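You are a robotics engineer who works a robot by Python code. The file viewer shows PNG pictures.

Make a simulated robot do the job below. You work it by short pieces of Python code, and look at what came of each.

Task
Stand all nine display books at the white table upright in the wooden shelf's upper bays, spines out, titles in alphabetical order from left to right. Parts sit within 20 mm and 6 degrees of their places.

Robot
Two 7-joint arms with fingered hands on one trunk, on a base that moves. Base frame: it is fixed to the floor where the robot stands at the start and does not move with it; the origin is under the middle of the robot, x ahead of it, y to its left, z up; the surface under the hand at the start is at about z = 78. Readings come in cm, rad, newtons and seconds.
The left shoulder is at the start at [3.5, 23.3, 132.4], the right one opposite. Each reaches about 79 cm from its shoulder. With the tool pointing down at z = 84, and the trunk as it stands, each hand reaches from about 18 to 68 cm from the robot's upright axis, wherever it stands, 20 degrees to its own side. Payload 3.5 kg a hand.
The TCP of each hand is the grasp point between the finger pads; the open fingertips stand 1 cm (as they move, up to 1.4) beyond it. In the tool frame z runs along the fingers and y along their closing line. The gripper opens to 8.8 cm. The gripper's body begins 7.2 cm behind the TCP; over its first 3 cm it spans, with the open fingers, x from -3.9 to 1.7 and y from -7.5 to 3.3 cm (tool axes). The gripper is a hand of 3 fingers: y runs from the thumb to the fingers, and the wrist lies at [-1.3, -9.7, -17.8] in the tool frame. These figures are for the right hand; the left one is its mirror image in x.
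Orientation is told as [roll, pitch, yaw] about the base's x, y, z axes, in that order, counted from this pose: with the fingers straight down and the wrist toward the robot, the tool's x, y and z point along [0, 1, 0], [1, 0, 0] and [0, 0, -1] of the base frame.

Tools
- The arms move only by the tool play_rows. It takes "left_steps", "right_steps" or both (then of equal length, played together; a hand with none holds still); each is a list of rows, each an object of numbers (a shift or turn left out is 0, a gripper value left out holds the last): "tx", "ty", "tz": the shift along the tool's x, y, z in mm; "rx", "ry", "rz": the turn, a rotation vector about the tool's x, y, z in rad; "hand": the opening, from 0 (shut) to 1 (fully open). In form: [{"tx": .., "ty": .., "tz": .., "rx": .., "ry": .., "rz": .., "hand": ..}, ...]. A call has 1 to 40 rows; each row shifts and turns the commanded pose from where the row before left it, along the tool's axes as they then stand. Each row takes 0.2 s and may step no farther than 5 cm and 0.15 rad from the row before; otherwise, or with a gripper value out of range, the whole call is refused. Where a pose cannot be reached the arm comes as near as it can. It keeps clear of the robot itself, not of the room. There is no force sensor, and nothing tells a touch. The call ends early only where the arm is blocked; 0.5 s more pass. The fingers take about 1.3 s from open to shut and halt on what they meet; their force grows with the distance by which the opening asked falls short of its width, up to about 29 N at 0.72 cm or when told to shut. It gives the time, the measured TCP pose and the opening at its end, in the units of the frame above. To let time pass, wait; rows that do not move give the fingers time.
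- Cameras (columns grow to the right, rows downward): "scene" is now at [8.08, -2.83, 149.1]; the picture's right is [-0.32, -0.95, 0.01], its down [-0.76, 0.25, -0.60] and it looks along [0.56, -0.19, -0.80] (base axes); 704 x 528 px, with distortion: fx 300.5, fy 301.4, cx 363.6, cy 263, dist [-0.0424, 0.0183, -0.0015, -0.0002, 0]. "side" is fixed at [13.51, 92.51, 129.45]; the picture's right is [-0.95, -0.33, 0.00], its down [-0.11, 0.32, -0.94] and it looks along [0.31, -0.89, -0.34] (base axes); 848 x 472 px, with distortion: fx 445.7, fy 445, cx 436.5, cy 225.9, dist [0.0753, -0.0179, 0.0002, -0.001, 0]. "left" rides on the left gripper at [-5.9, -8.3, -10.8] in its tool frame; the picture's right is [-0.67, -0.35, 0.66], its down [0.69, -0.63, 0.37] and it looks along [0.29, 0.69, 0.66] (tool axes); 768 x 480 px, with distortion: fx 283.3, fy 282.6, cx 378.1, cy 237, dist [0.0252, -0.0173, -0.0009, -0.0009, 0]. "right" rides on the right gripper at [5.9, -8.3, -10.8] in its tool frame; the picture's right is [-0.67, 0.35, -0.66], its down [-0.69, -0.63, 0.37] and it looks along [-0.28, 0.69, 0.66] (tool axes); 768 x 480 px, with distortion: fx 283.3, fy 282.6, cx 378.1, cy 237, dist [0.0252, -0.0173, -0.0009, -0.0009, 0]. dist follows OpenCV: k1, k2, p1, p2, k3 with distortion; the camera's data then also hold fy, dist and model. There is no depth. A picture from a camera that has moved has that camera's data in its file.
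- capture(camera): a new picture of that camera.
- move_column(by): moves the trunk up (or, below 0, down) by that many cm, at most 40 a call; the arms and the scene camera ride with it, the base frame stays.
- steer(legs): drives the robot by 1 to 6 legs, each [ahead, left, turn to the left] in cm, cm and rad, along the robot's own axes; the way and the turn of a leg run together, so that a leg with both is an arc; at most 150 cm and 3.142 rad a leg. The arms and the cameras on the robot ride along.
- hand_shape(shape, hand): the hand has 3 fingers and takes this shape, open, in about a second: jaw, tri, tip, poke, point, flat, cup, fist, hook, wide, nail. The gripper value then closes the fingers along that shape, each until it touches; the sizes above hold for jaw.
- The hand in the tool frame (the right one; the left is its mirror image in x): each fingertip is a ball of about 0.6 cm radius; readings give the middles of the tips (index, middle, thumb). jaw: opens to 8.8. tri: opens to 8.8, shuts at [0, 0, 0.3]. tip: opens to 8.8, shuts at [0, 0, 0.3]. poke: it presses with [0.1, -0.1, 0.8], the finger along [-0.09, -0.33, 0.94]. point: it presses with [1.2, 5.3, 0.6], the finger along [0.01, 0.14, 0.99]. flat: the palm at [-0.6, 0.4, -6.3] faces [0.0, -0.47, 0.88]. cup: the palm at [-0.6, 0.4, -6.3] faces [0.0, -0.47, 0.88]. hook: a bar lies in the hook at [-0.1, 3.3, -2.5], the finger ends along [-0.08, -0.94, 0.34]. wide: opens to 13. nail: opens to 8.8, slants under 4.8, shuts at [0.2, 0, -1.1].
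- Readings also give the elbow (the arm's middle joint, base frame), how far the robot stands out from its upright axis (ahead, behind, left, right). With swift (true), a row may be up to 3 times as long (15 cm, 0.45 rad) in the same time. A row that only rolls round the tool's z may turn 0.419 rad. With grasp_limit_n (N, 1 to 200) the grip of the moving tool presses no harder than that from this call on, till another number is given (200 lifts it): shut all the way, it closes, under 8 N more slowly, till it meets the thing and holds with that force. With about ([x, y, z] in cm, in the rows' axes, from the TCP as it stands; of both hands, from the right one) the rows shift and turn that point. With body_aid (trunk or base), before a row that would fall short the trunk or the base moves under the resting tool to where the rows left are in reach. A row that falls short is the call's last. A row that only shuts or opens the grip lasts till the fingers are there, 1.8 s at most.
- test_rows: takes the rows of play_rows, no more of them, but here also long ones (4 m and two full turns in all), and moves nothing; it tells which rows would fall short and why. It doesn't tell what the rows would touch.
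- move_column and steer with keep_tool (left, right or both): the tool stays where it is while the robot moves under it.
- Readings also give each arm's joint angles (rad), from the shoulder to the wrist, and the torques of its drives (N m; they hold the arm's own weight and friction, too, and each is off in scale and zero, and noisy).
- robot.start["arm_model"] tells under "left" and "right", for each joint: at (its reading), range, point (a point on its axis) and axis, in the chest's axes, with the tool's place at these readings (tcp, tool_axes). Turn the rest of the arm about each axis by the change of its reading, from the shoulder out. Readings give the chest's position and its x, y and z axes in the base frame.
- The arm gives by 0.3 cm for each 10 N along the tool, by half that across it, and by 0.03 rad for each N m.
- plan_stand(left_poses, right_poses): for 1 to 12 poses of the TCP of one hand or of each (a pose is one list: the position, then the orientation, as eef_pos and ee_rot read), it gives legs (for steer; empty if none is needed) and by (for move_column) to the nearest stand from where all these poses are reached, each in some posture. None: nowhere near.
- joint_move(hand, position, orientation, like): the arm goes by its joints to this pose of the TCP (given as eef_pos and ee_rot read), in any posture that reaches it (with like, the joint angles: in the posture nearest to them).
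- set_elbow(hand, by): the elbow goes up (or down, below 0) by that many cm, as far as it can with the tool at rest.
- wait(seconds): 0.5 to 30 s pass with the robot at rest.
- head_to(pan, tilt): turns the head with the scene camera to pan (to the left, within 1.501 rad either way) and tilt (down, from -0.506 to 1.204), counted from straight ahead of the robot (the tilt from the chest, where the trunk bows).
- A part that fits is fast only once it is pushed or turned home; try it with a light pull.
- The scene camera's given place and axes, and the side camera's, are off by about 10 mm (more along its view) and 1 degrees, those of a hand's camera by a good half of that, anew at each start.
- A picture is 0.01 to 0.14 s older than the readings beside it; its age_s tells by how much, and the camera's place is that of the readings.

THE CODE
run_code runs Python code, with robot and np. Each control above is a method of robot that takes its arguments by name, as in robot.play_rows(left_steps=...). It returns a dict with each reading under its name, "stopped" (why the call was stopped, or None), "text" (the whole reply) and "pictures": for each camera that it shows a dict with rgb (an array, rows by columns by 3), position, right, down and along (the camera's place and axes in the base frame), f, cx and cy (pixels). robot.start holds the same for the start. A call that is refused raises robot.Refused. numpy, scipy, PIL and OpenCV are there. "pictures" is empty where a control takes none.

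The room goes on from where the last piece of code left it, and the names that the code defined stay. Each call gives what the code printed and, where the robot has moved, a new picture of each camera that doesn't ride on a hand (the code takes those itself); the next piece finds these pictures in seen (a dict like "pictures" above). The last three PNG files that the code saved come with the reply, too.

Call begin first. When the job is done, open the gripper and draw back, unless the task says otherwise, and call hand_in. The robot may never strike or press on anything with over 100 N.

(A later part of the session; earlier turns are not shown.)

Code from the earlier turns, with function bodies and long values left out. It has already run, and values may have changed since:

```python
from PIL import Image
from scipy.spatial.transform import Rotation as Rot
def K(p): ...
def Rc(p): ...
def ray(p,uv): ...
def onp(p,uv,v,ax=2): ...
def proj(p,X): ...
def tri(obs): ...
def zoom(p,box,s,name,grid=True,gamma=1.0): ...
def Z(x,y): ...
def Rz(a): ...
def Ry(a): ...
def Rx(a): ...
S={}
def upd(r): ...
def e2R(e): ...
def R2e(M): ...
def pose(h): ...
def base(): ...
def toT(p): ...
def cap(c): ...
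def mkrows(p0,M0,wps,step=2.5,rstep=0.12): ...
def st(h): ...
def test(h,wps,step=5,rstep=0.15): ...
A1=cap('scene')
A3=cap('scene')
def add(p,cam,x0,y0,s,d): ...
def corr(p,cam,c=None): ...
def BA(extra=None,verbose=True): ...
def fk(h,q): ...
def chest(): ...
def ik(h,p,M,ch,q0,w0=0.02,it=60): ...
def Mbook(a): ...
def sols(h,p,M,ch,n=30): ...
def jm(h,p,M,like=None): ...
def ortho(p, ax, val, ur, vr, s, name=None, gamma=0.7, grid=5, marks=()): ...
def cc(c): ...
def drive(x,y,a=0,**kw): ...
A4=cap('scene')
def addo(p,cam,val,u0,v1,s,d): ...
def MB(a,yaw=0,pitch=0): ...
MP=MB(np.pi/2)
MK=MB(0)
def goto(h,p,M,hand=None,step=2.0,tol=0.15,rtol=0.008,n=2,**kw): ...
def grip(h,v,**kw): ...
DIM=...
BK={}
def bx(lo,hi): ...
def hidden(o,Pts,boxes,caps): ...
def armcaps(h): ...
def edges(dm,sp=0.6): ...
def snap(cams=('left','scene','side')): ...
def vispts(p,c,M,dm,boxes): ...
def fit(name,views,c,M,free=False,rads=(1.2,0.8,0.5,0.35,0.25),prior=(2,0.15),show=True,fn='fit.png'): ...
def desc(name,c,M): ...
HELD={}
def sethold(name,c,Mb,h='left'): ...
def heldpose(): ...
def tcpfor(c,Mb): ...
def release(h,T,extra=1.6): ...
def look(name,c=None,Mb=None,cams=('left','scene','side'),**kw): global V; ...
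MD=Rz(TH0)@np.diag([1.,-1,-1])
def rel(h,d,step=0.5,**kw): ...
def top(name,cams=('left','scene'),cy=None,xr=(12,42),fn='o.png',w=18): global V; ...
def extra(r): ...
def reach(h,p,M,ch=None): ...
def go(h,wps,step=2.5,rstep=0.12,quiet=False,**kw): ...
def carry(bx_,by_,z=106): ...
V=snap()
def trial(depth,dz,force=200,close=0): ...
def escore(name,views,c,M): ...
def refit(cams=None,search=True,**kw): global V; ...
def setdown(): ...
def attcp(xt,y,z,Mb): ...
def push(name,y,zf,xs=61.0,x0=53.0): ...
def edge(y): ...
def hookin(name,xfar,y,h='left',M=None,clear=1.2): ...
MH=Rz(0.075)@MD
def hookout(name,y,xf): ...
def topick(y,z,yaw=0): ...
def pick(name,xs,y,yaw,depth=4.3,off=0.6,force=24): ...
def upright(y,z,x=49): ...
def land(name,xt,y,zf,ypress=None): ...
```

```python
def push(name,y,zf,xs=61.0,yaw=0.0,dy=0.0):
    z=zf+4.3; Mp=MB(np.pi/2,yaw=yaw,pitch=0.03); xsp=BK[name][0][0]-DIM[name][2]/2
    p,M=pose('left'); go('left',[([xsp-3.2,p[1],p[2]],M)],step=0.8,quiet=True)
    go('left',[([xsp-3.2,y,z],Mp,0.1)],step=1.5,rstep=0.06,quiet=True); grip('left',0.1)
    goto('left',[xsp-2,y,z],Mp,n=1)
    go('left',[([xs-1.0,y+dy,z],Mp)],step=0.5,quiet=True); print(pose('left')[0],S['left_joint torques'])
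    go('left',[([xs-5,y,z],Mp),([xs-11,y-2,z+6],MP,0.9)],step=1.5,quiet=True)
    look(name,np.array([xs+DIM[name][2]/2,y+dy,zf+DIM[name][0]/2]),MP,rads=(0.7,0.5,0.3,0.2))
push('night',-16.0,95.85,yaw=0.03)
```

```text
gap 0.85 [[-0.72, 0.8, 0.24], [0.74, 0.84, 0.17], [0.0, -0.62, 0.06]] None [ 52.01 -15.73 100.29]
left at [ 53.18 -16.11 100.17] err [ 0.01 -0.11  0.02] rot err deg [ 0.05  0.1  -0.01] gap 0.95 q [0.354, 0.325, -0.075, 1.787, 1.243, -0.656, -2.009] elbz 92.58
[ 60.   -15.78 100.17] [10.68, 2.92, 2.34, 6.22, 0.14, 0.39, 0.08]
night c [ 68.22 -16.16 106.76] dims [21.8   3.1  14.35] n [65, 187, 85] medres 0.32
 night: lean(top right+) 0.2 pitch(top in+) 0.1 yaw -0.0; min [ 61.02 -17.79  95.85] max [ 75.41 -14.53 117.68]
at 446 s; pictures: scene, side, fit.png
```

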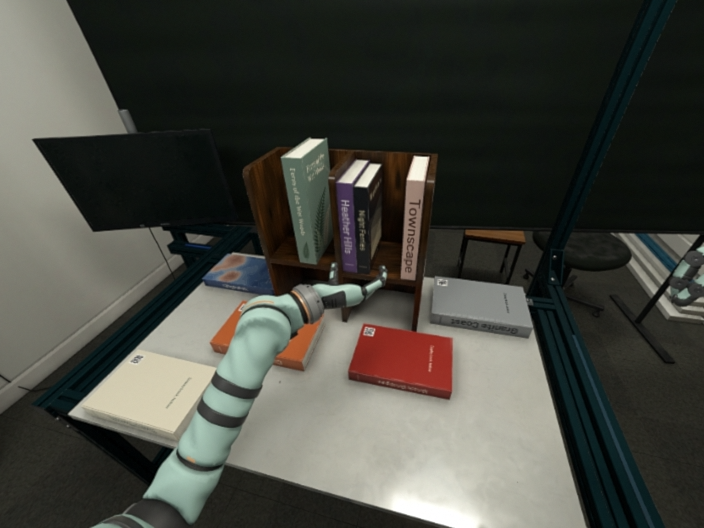

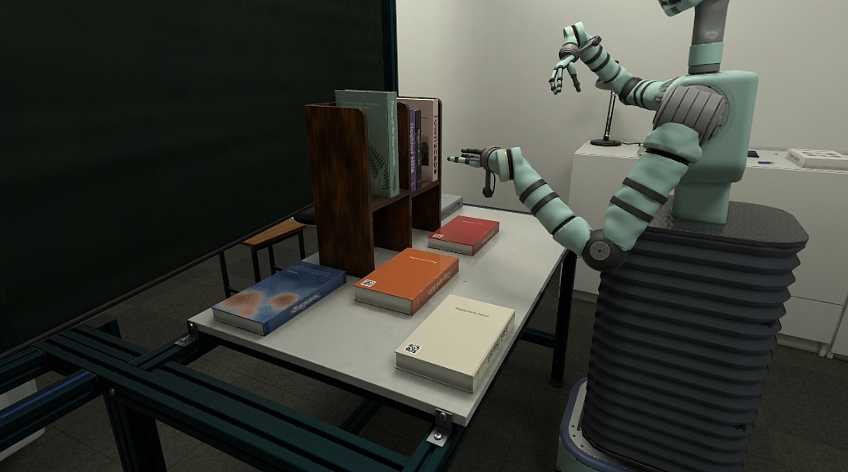

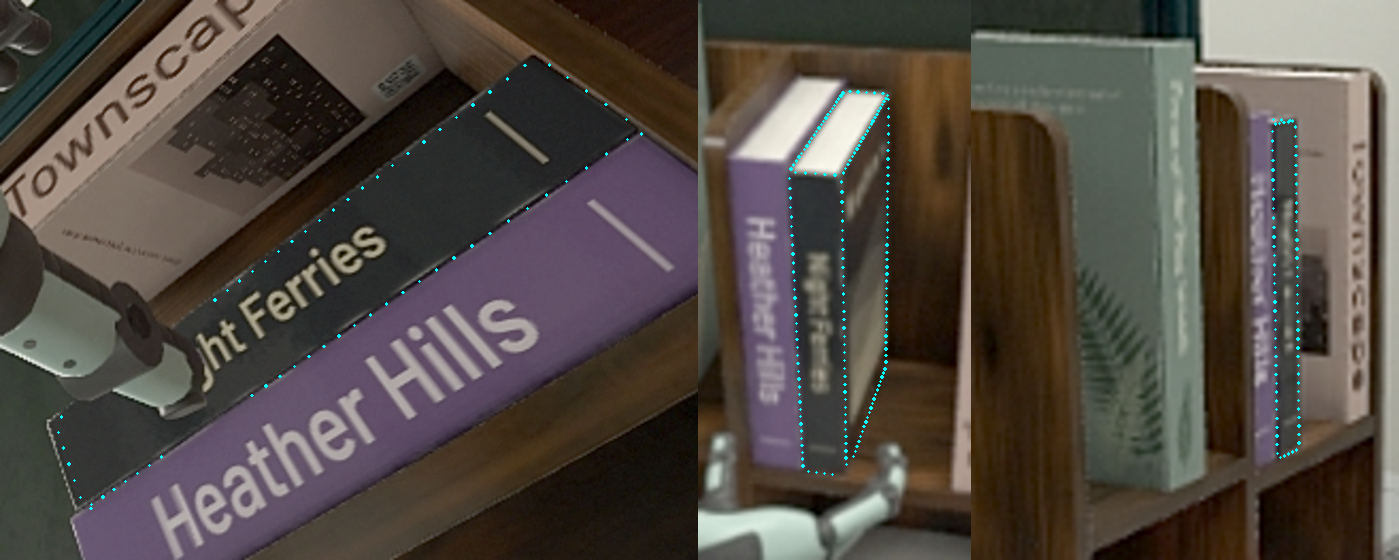

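```python
print('monitor',tri([(corr(A3,'scene'),(133,129)),(corr(A1,'scene'),(146,160)),(corr(A4,'scene'),(115,136))]),tri([(corr(A3,'scene'),(163,235)),(corr(A4,'scene'),(167,238))]))
go('left',[([42,-14,110],MP)],step=3,quiet=True)
drive(-13,10)
upd(robot.head_to(pan=0.25,tilt=0.85))
go('left',[([34,30,100],MH,0.95)],step=3,rstep=0.1)
top('salt',xr=(17,47))
```

```text
monitor (array([109.14,  54.75, 116.3 ]), [0.3, 0.29, 0.0]) (array([110.85,  54.97,  76.06]), [1.35, 1.35])
base [-13.26  10.83  -0.01]
left p [ 34.04  30.29 100.01] x [ 1.    0.07 -0.  ] y [ 0.07 -1.   -0.  ] z [-0.  0. -1.] gap 8.4 q [0.82, 0.885, -0.4, 1.716, 2.192, -1.843, -0.175] elb [ 11.67  54.57 107.95]
at 455 s; pictures: scene, side, o.png
```

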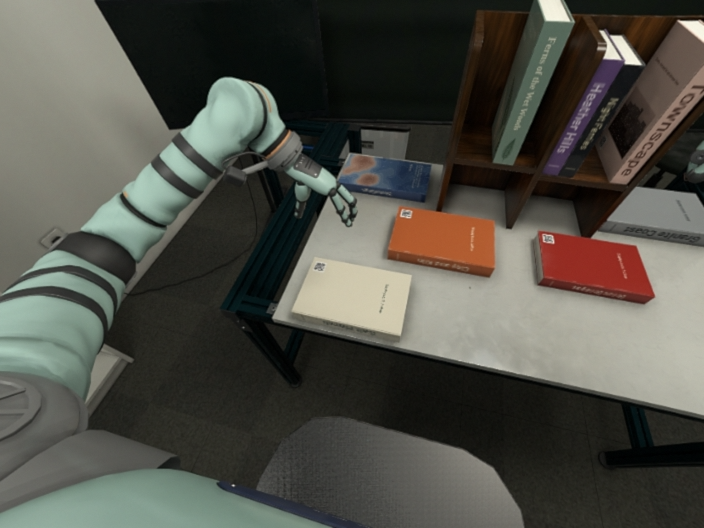

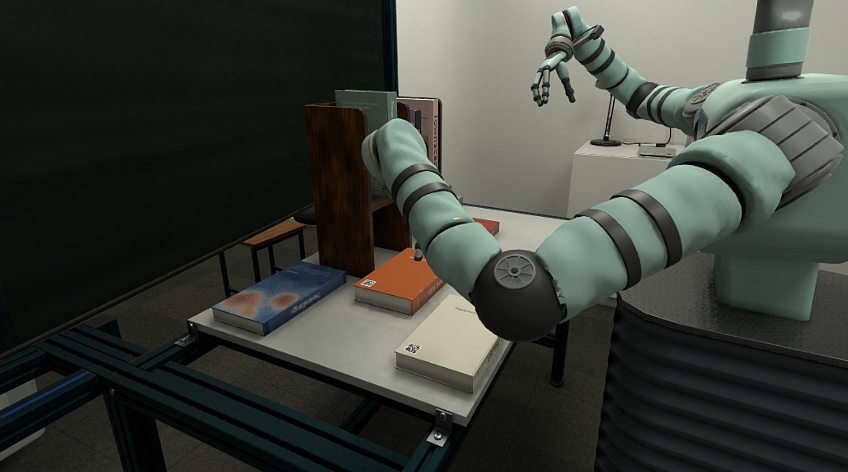

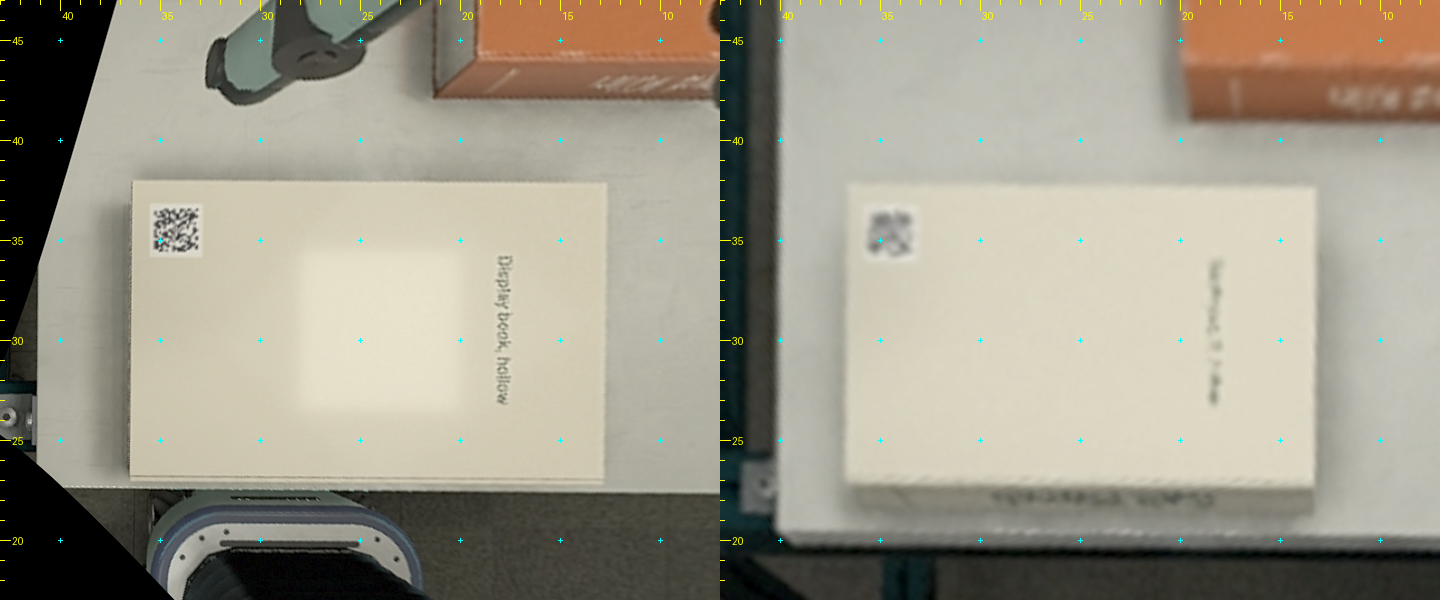

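```python
DIM['salt']=[23.5,3.5,14.95]
MH=Rz(0.08)@MD
hookin('salt',37.85,24.75)
hookout('salt',24.75,32.4)
BK['salt']=(np.array([23.7,24.8,79.8]),MK)
topick(24.2,79.8)
H=cc('left'); ortho(H,0,16.2,(40,10),(72,88),36,'l.png',grid=1,gamma=.8)
look('salt',rads=(0.6,0.4,0.25));
```

```text
left at [40.31 24.65 84.54] err [-0.04 -0.1   0.04] rot err deg [-0.11 -0.01 -0.01] gap 8.4 q [0.808, 0.496, -0.452, 1.199, 1.791, -1.642, -0.607] elbz 101.54
left at [40.42 24.56 79.84] err [ 0.07 -0.19 -0.06] rot err deg [-0.11 -0.01 -0.01] gap 8.4 q [0.787, 0.431, -0.452, 1.063, 1.723, -1.557, -0.757] elbz 100.17
end [32.22 24.96 79.92]
base [-35.96   8.48   0.  ]
left at [12.46 24.07 79.74] err [-0.04 -0.13 -0.06] rot err deg [-0.1   0.    0.38] gap 6.76 q [0.513, 0.656, -1.138, 1.806, 0.087, -1.342, -1.281] elbz 97.23
salt c [23.64 25.01 79.68] dims [23.5   3.5  14.95] n [135, 196, 204] medres 0.26
 salt: lean(top right+) 90.1 pitch(top in+) 0.2 yaw 1.1; min [15.99 13.15 77.88] max [31.29 36.87 81.48]
at 480 s; pictures: scene, side, o.png, l.png, fit.png
```

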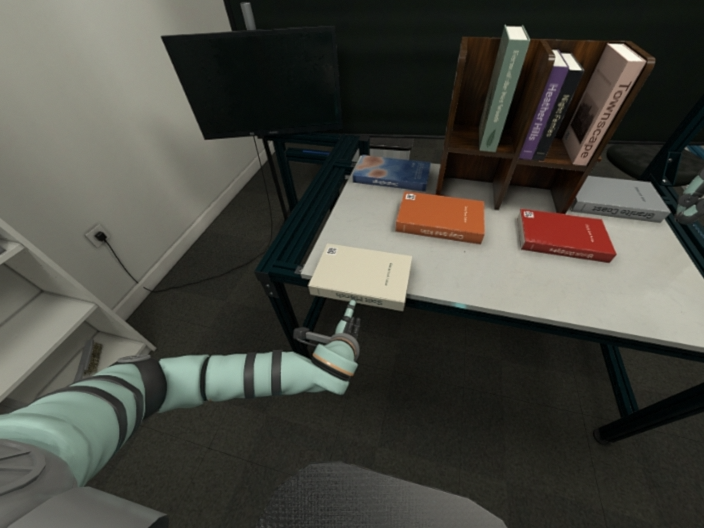

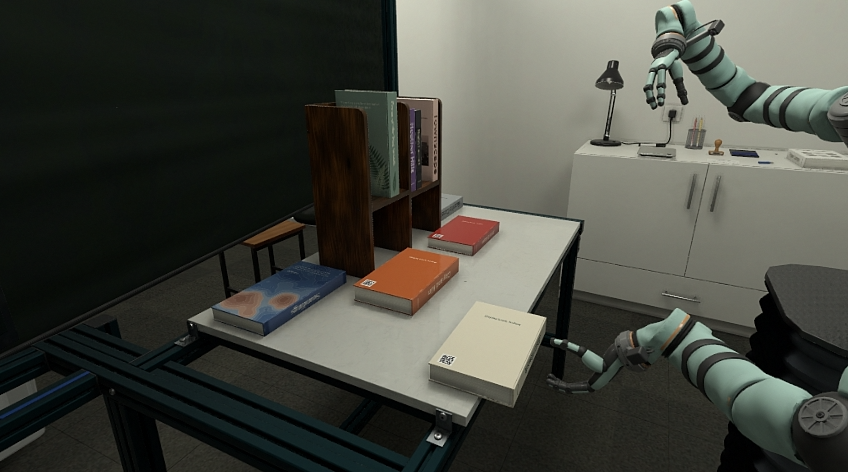

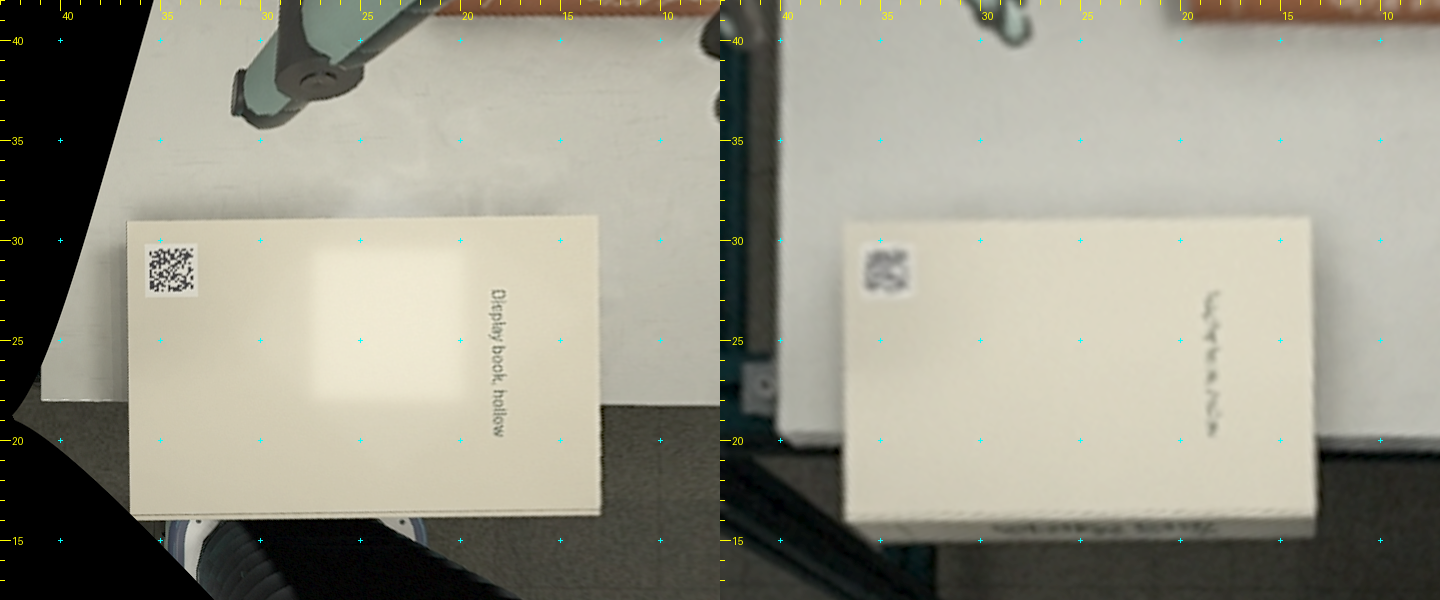

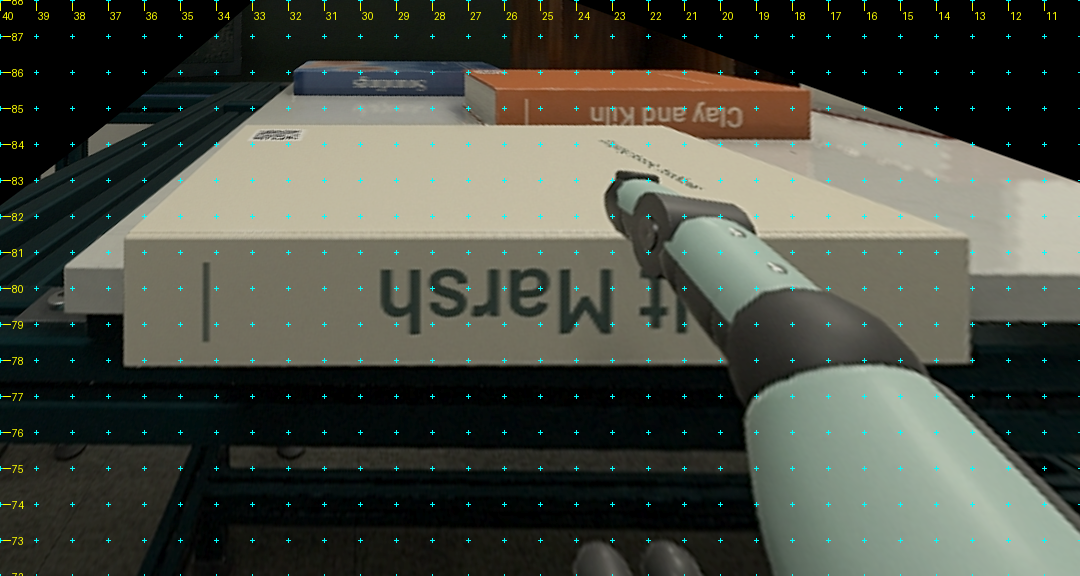

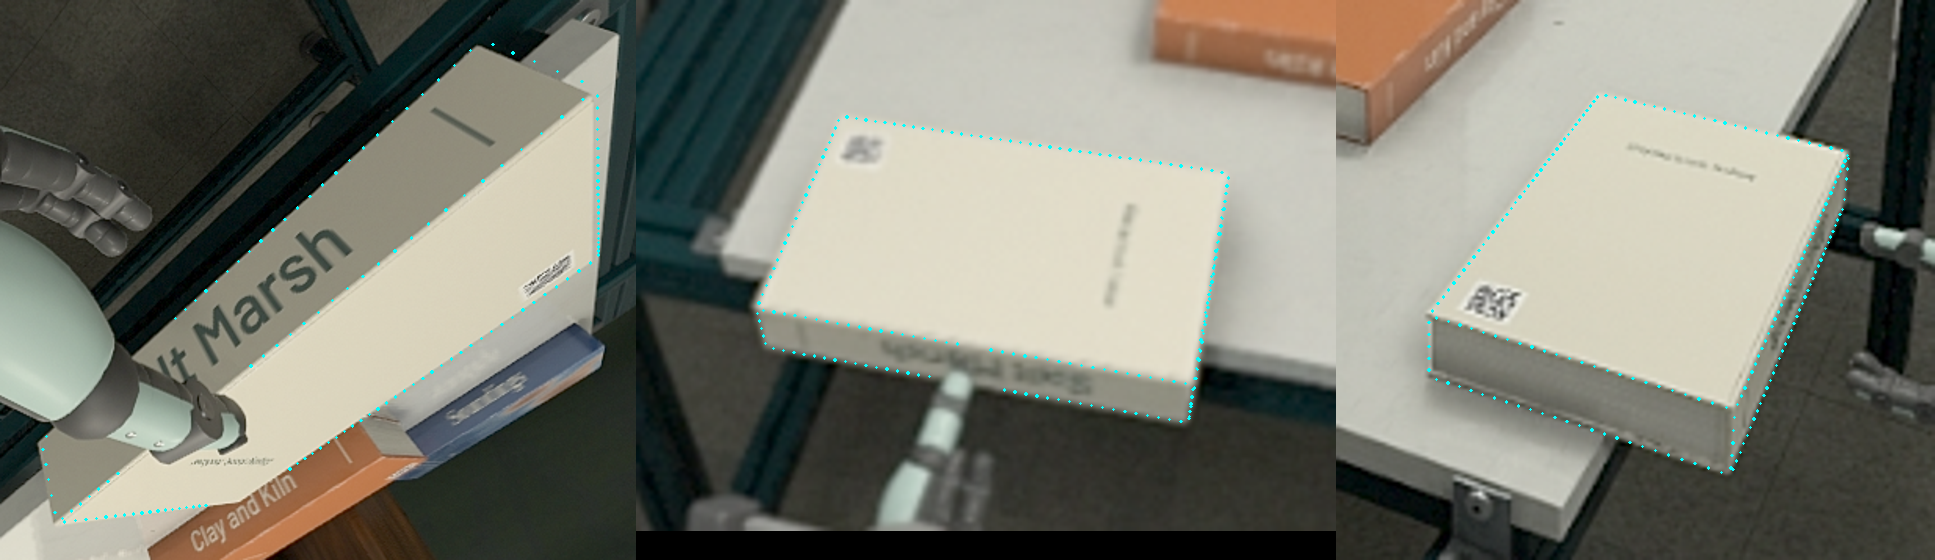

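```python
pick('salt',16.15,24.85,0.012,off=0.8)
if np.linalg.norm(Rot.from_matrix(HELD['R']).as_rotvec())<0.1 and S['left_finger_gap']>1.5:
    carry(-7,-35)
    upd(robot.head_to(pan=0.25,tilt=0.55))
    go('left',[tcpfor([48.5,-21.3,109.6],MB(0))],step=1.5,quiet=True)
    upd(robot.set_elbow(hand='left',by=-12)); st('left')
    upright(-21.3,109.6,x=48.5)
```

```text
left at [14.1  23.97 79.86] err [ 0.14 -0.06  0.06] rot err deg [ 0.02  0.16 -0.21] gap 6.76 q [0.548, 0.637, -1.127, 1.759, 0.113, -1.326, -1.297] elbz 97.37
left at [20.44 24.02 79.89] err [-0.02 -0.08  0.09] rot err deg [-0.12 -0.31 -0.02] gap 6.76 q [0.679, 0.585, -1.124, 1.536, 0.152, -1.176, -1.349] elbz 98.75
gap 2.77 [[-0.69, 2.08, 0.29], [0.79, 2.25, 0.32], [-0.02, -2.03, 0.31]] None [20.46 24.06 79.9 ]
 in hand t [-0.82  0.12  3.18] rot [-0.33  0.32  0.05]
salt c [23.42 25.04 82.26] dims [23.5   3.5  14.95] n [132, 154, 175] medres 0.27
 scores [np.float64(30.3)]
 salt: lean(top right+) 88.8 pitch(top in+) 0.9 yaw 1.7; min [15.6  13.04 80.25] max [31.25 37.04 84.27]
 in hand t [-0.91  0.22  3.1 ] rot [-0.03 -0.85 -0.98]
[[-0.64, 2.24, 0.28], [0.79, 2.25, 0.32], [-0.09, -2.12, 0.24]]
base [-22.07 -12.65   0.  ]
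base [ -5.81 -34.82   0.01]
left p [ 44.45 -17.76 105.89] x [ 0.02 -1.    0.  ] y [ 0. -0. -1.] z [1.   0.02 0.  ] gap 2.68 q [0.841, 0.848, -0.752, 2.32, 1.023, -2.046, -1.246] elb [ 19.31   7.45 106.89]
left p [ 45.27 -22.17 109.65] x [-0.02 -1.   -0.02] y [-0.    0.02 -1.  ] z [ 1.   -0.02 -0.  ] gap 2.67 q [0.693, 0.201, -0.358, 2.231, 0.874, -2.416, -1.702] elb [17.88 -8.34 96.59]
left p [ 45.47 -20.97 110.32] x [-0.1  -0.03  1.  ] y [-0.   -1.   -0.03] z [ 1.  -0.   0.1] gap 2.62 q [0.288, 0.218, -0.04, 2.239, 1.035, -0.942, -1.702] elb [ 6.87 -5.09 91.19]
salt c [ 48.54 -20.86 109.34] dims [23.5   3.5  14.95] n [131, 151, 170] medres 0.32
 scores [np.float64(27.0), np.float64(26.9), np.float64(26.8)]
 salt: lean(top right+) 1.9 pitch(top in+) 2.7 yaw 0.1; min [ 40.52 -23.04  97.21] max [ 56.56 -18.69 121.48]
 in hand t [-1.27 -0.08  2.96] rot [-0.26 -8.12  0.37]
[[-0.85, 2.12, 0.3], [0.65, 2.15, 0.45], [0.07, -2.08, 0.14]]
at 509 s; pictures: scene, side, fit.png
```

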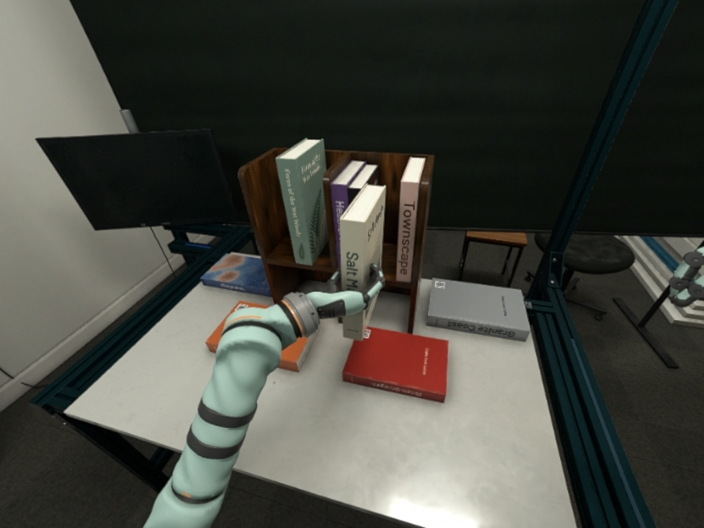

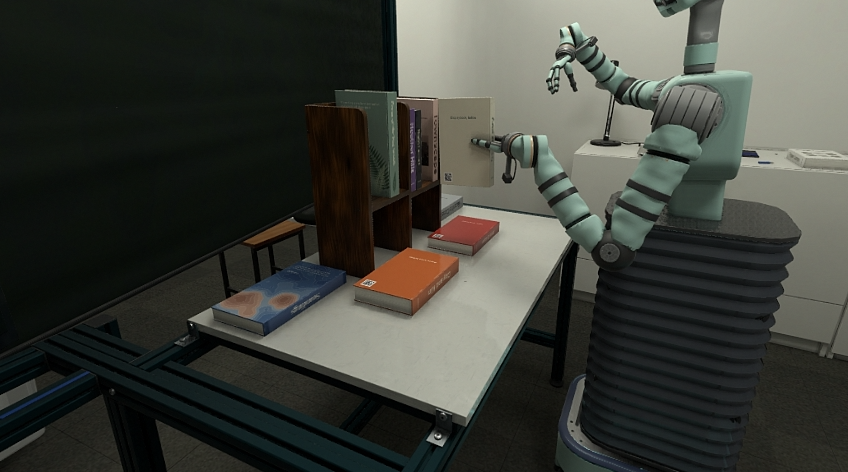

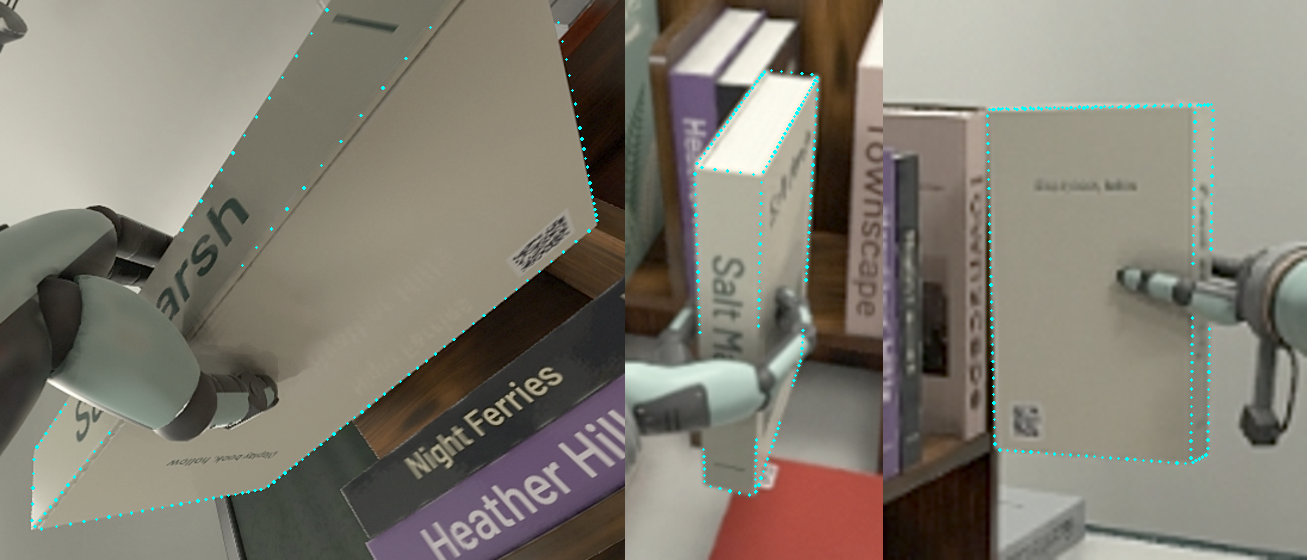

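```python
go('left',[tcpfor([50.5,-21.4,108.9],MP),attcp(59.45,-21.4,108.7,MP)],step=0.7,rstep=0.025)
c,Mb,_=refit(show=False); print(S['left_fingertips'])
go('left',[attcp(59.45,-23.0,108.3,MP),attcp(59.45,-23.85,108.3,MP)],step=0.3,rstep=0.025)
refit(search=False)
go('left',[attcp(59.45,-21.0,108.4,MP)],step=0.4,rstep=0.025)
refit(search=False,show=False)
c,Mb,_=fit('town',V,*BK['town'],rads=(0.5,0.3,0.2),fn='fit2.png'); desc('town',c,Mb)
```

```text
left p [ 59.24 -21.53 109.45] x [-0.14  0.01  0.99] y [-0.   -1.    0.01] z [ 0.99 -0.    0.14] gap 2.59 q [0.613, 0.3, -0.096, 1.646, 1.262, -0.592, -2.101] elb [16.02 -4.27 96.  ]
salt c [ 62.37 -21.44 108.6 ] dims [23.5   3.5  14.95] n [81, 160, 125] medres 0.36
 scores [np.float64(26.5), np.float64(26.4), np.float64(26.4)]
 salt: lean(top right+) 0.6 pitch(top in+) 1.0 yaw -0.5; min [ 54.65 -23.43  96.69] max [ 70.08 -19.46 120.5 ]
 in hand t [-1.3  -0.1   2.97] rot [-0.76 -9.37  1.05]
[[-0.73, 2.17, 0.37], [0.72, 2.11, 0.36], [-0.08, -2.06, 0.31]]
left p [ 59.55 -23.78 109.32] x [-0.16  0.02  0.99] y [ 0.   -1.    0.02] z [0.99 0.01 0.16] gap 2.6 q [0.625, 0.229, -0.105, 1.618, 1.211, -0.559, -2.135] elb [16.31 -6.45 96.04]
salt c [ 62.78 -23.51 108.3 ] dims [23.5   3.5  14.95] n [127, 123, 130] medres 0.32
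 scores [np.float64(26.7)]
 salt: lean(top right+) 0.0 pitch(top in+) 0.8 yaw 0.7; min [ 55.13 -25.31  96.45] max [ 70.42 -21.7  120.15]
 in hand t [-1.52 -0.28  3.02] rot [ 0.03 -9.89  1.43]
left p [ 59.4  -21.59 109.18] x [-0.17  0.03  0.99] y [-0.01 -1.    0.03] z [ 0.99 -0.    0.17] gap 2.59 q [0.609, 0.307, -0.113, 1.621, 1.346, -0.532, -2.211] elb [16.08 -4.26 95.84]
salt c [ 62.58 -21.56 108.2 ] dims [23.5   3.5  14.95] n [78, 166, 118] medres 0.32
 scores [np.float64(27.1)]
 salt: lean(top right+) -2.2 pitch(top in+) 1.9 yaw -1.3; min [ 54.68 -23.97  96.16] max [ 70.48 -19.16 120.24]
 in hand t [-1.51 -0.08  2.96] rot [ -1.13 -11.67  -0.79]
town c [ 67.53 -27.03 108.14] dims [24.   3.3 14.7] n [16, 145, 76] medres 0.27
 town: lean(top right+) 0.3 pitch(top in+) -0.4 yaw 0.7; min [ 60.09 -28.77  96.08] max [ 74.98 -25.28 120.2 ]
at 518 s; pictures: scene, side, fit.png, fit2.png
```

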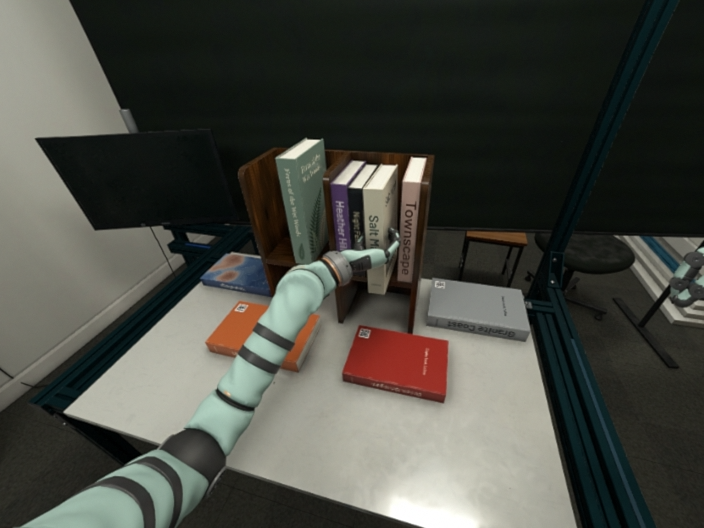

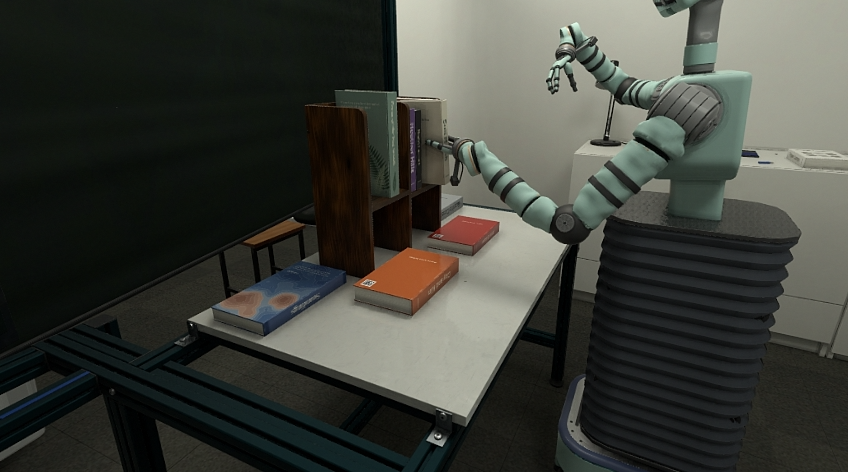

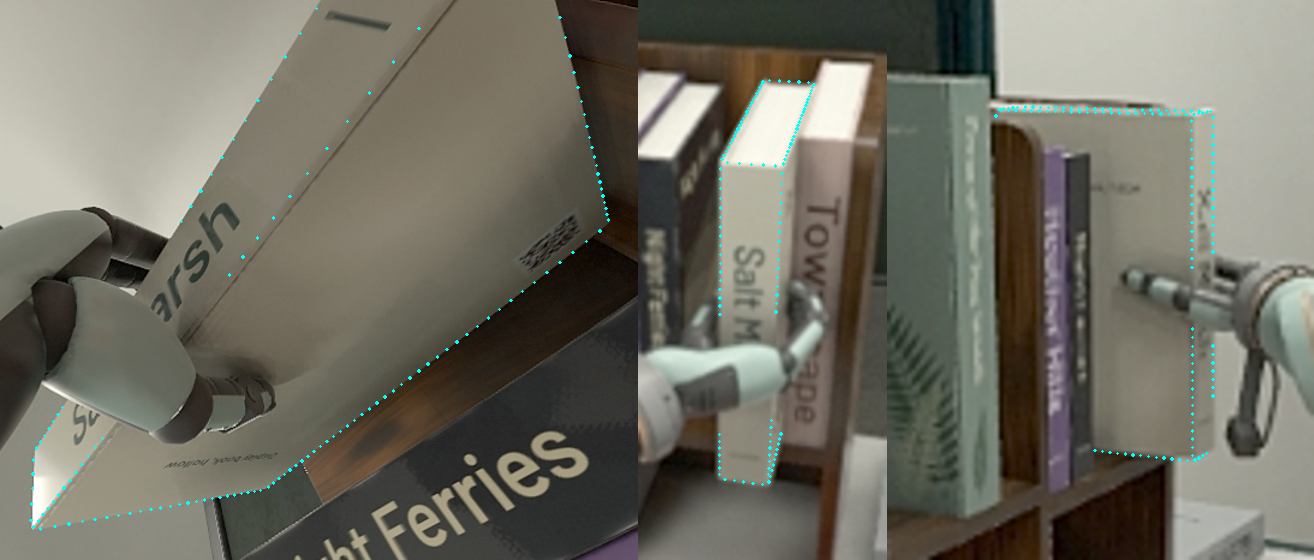

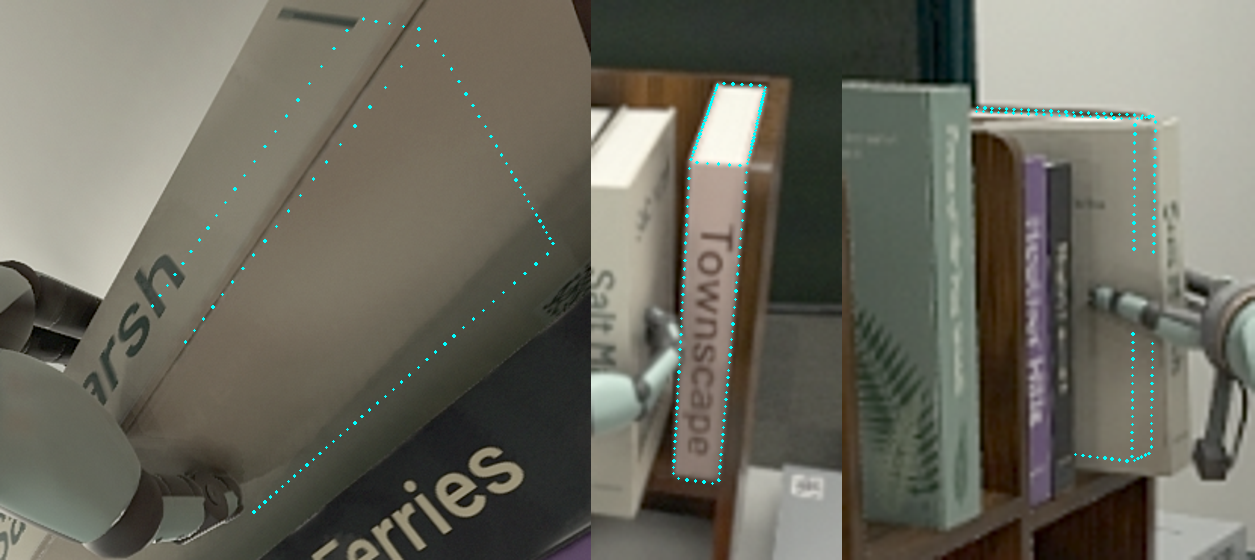

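```python
BK['town']=(np.array([68.25,-26.95,107.87]),MP)
go('left',[attcp(59.5,-19.8,108.3,MP)],step=0.4,rstep=0.02,quiet=True)
ok=land('salt',59.6,-19.1,95.85,ypress=-18.8)
```

```text
left at [ 59.65 -19.33 108.52] err [ 0.05 -0.1   0.05] rot err deg [0.12 0.38 0.11] gap 2.73 q [0.59, 0.354, -0.103, 1.602, 1.443, -0.517, -2.334] elbz 96.27
salt c [ 62.69 -19.55 107.81] dims [23.5   3.5  14.95] n [61, 163, 116] medres 0.3
 scores [np.float64(24.8)]
 salt: lean(top right+) 0.2 pitch(top in+) -0.0 yaw -1.4; min [ 55.16 -21.57  96.05] max [ 70.22 -17.54 119.57]
 in hand t [-1.29  0.29  2.84] rot [ -2.66 -11.25  -0.88]
gap 5.39 [[-0.7, 3.57, 0.34], [0.79, 3.3, 0.2], [0.04, -3.29, 0.22]]
salt c [ 62.81 -19.62 107.49] dims [23.5   3.5  14.95] n [69, 169, 122] medres 0.28
 salt: lean(top right+) 0.5 pitch(top in+) -0.2 yaw -2.3; min [ 55.23 -21.82  95.71] max [ 70.4  -17.41 119.28]
at 525 s; pictures: scene, side, fit0.png, fit.png
```

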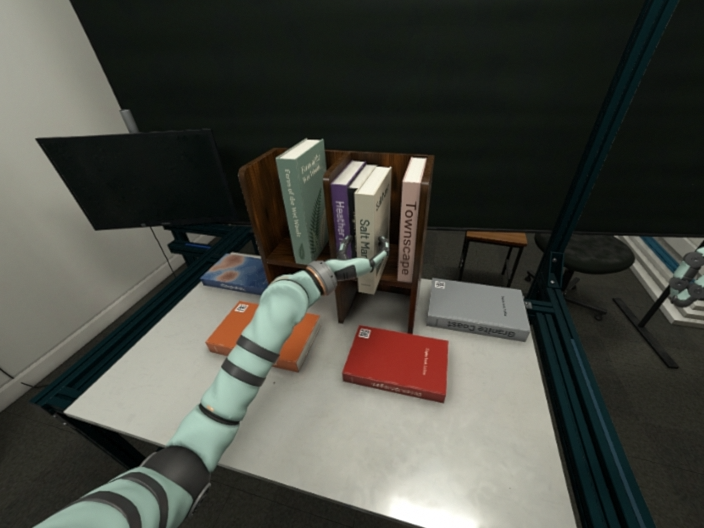

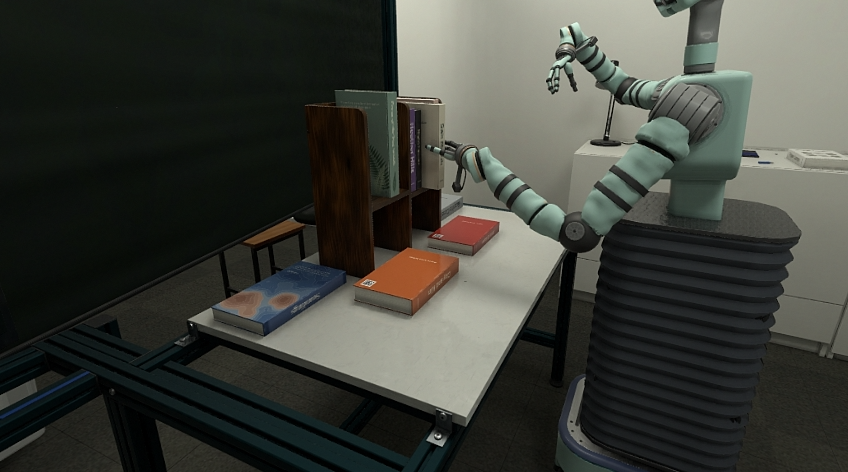

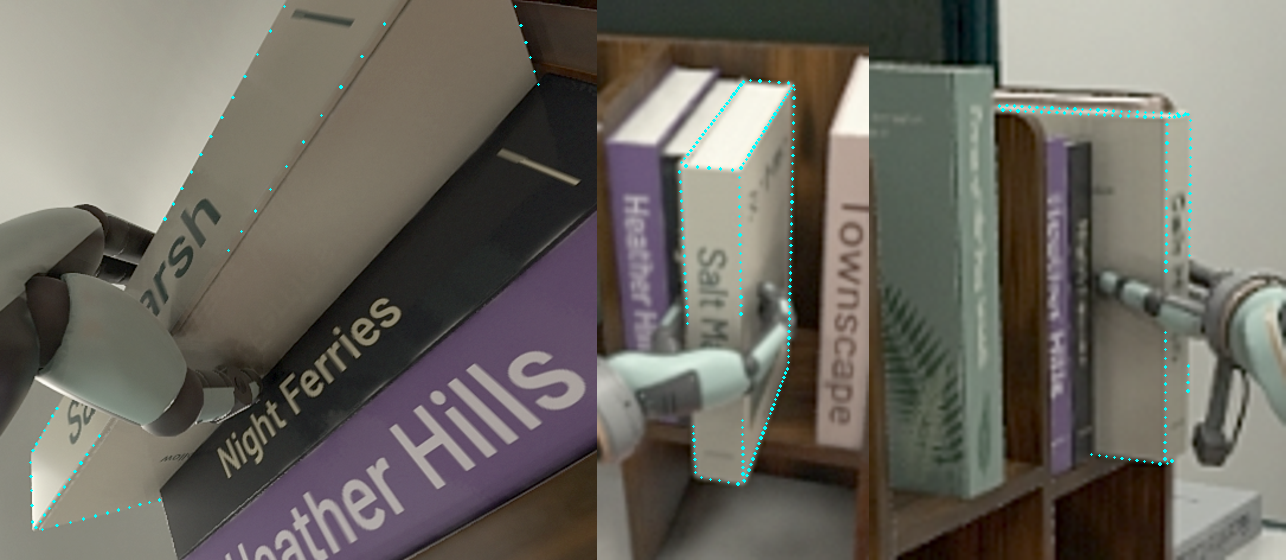

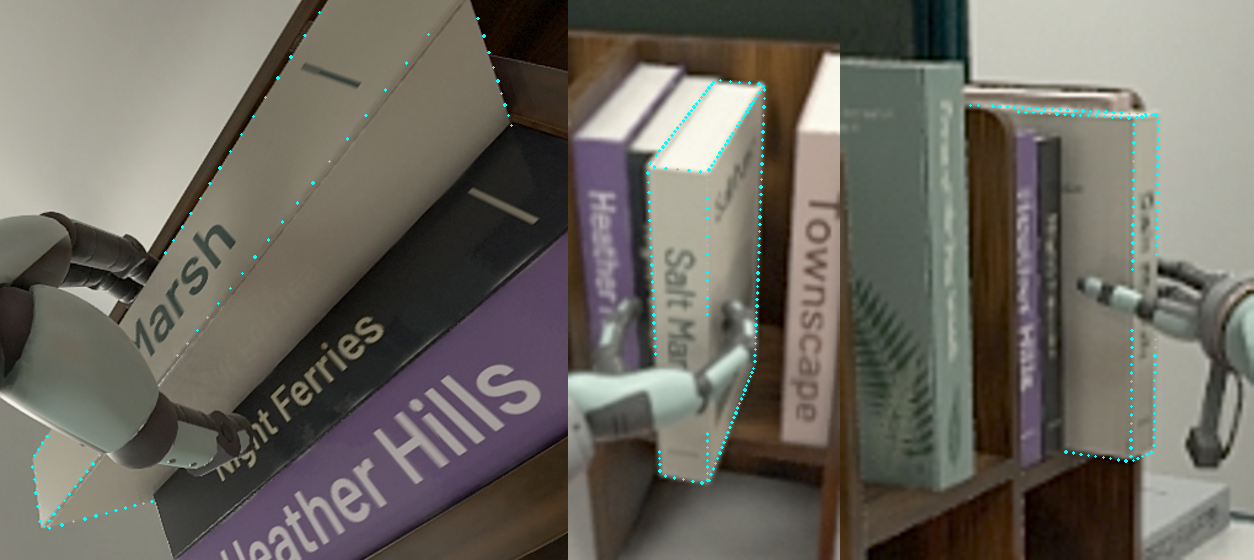

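```python
push('salt',-19.4,95.85,yaw=0.04,dy=-0.1)
go('left',[([50,-30.5,113],Rz(0.25)@MP)],step=2,quiet=True)
H=cc('left'); Sn=cc('scene')
a=ortho(H,0,61.0,(-8,-32),(93,123),30,grid=1); b=ortho(Sn,0,61.0,(-8,-32),(93,123),30,grid=1)
Image.fromarray(np.hstack([np.array(a),np.array(b)])).save('o.png'); print(H['position'])
```

```text
gap 0.85 [[-0.71, 1.09, 0.41], [0.82, 0.99, 0.38], [-0.03, -1.09, 0.23]] None [ 52.44 -19.42 100.24]
left at [ 53.28 -19.38 100.19] err [-0.05  0.02  0.04] rot err deg [ 0.35 -0.06 -0.24] gap 0.88 q [0.353, 0.272, -0.093, 1.813, 1.161, -0.674, -1.967] elbz 91.98
[ 59.72 -19.39 100.04] [11.0, 2.3, 2.04, 6.08, 0.12, 0.44, 0.06]
salt c [ 68.23 -19.66 107.65] dims [23.5   3.5  14.95] n [73, 199, 111] medres 0.31
 salt: lean(top right+) 0.2 pitch(top in+) 0.1 yaw -0.9; min [ 60.7  -21.62  95.88] max [ 75.76 -17.7  119.42]
[ 37.59 -25.48 107.47]
at 537 s; pictures: scene, side, fit.png, o.png
```

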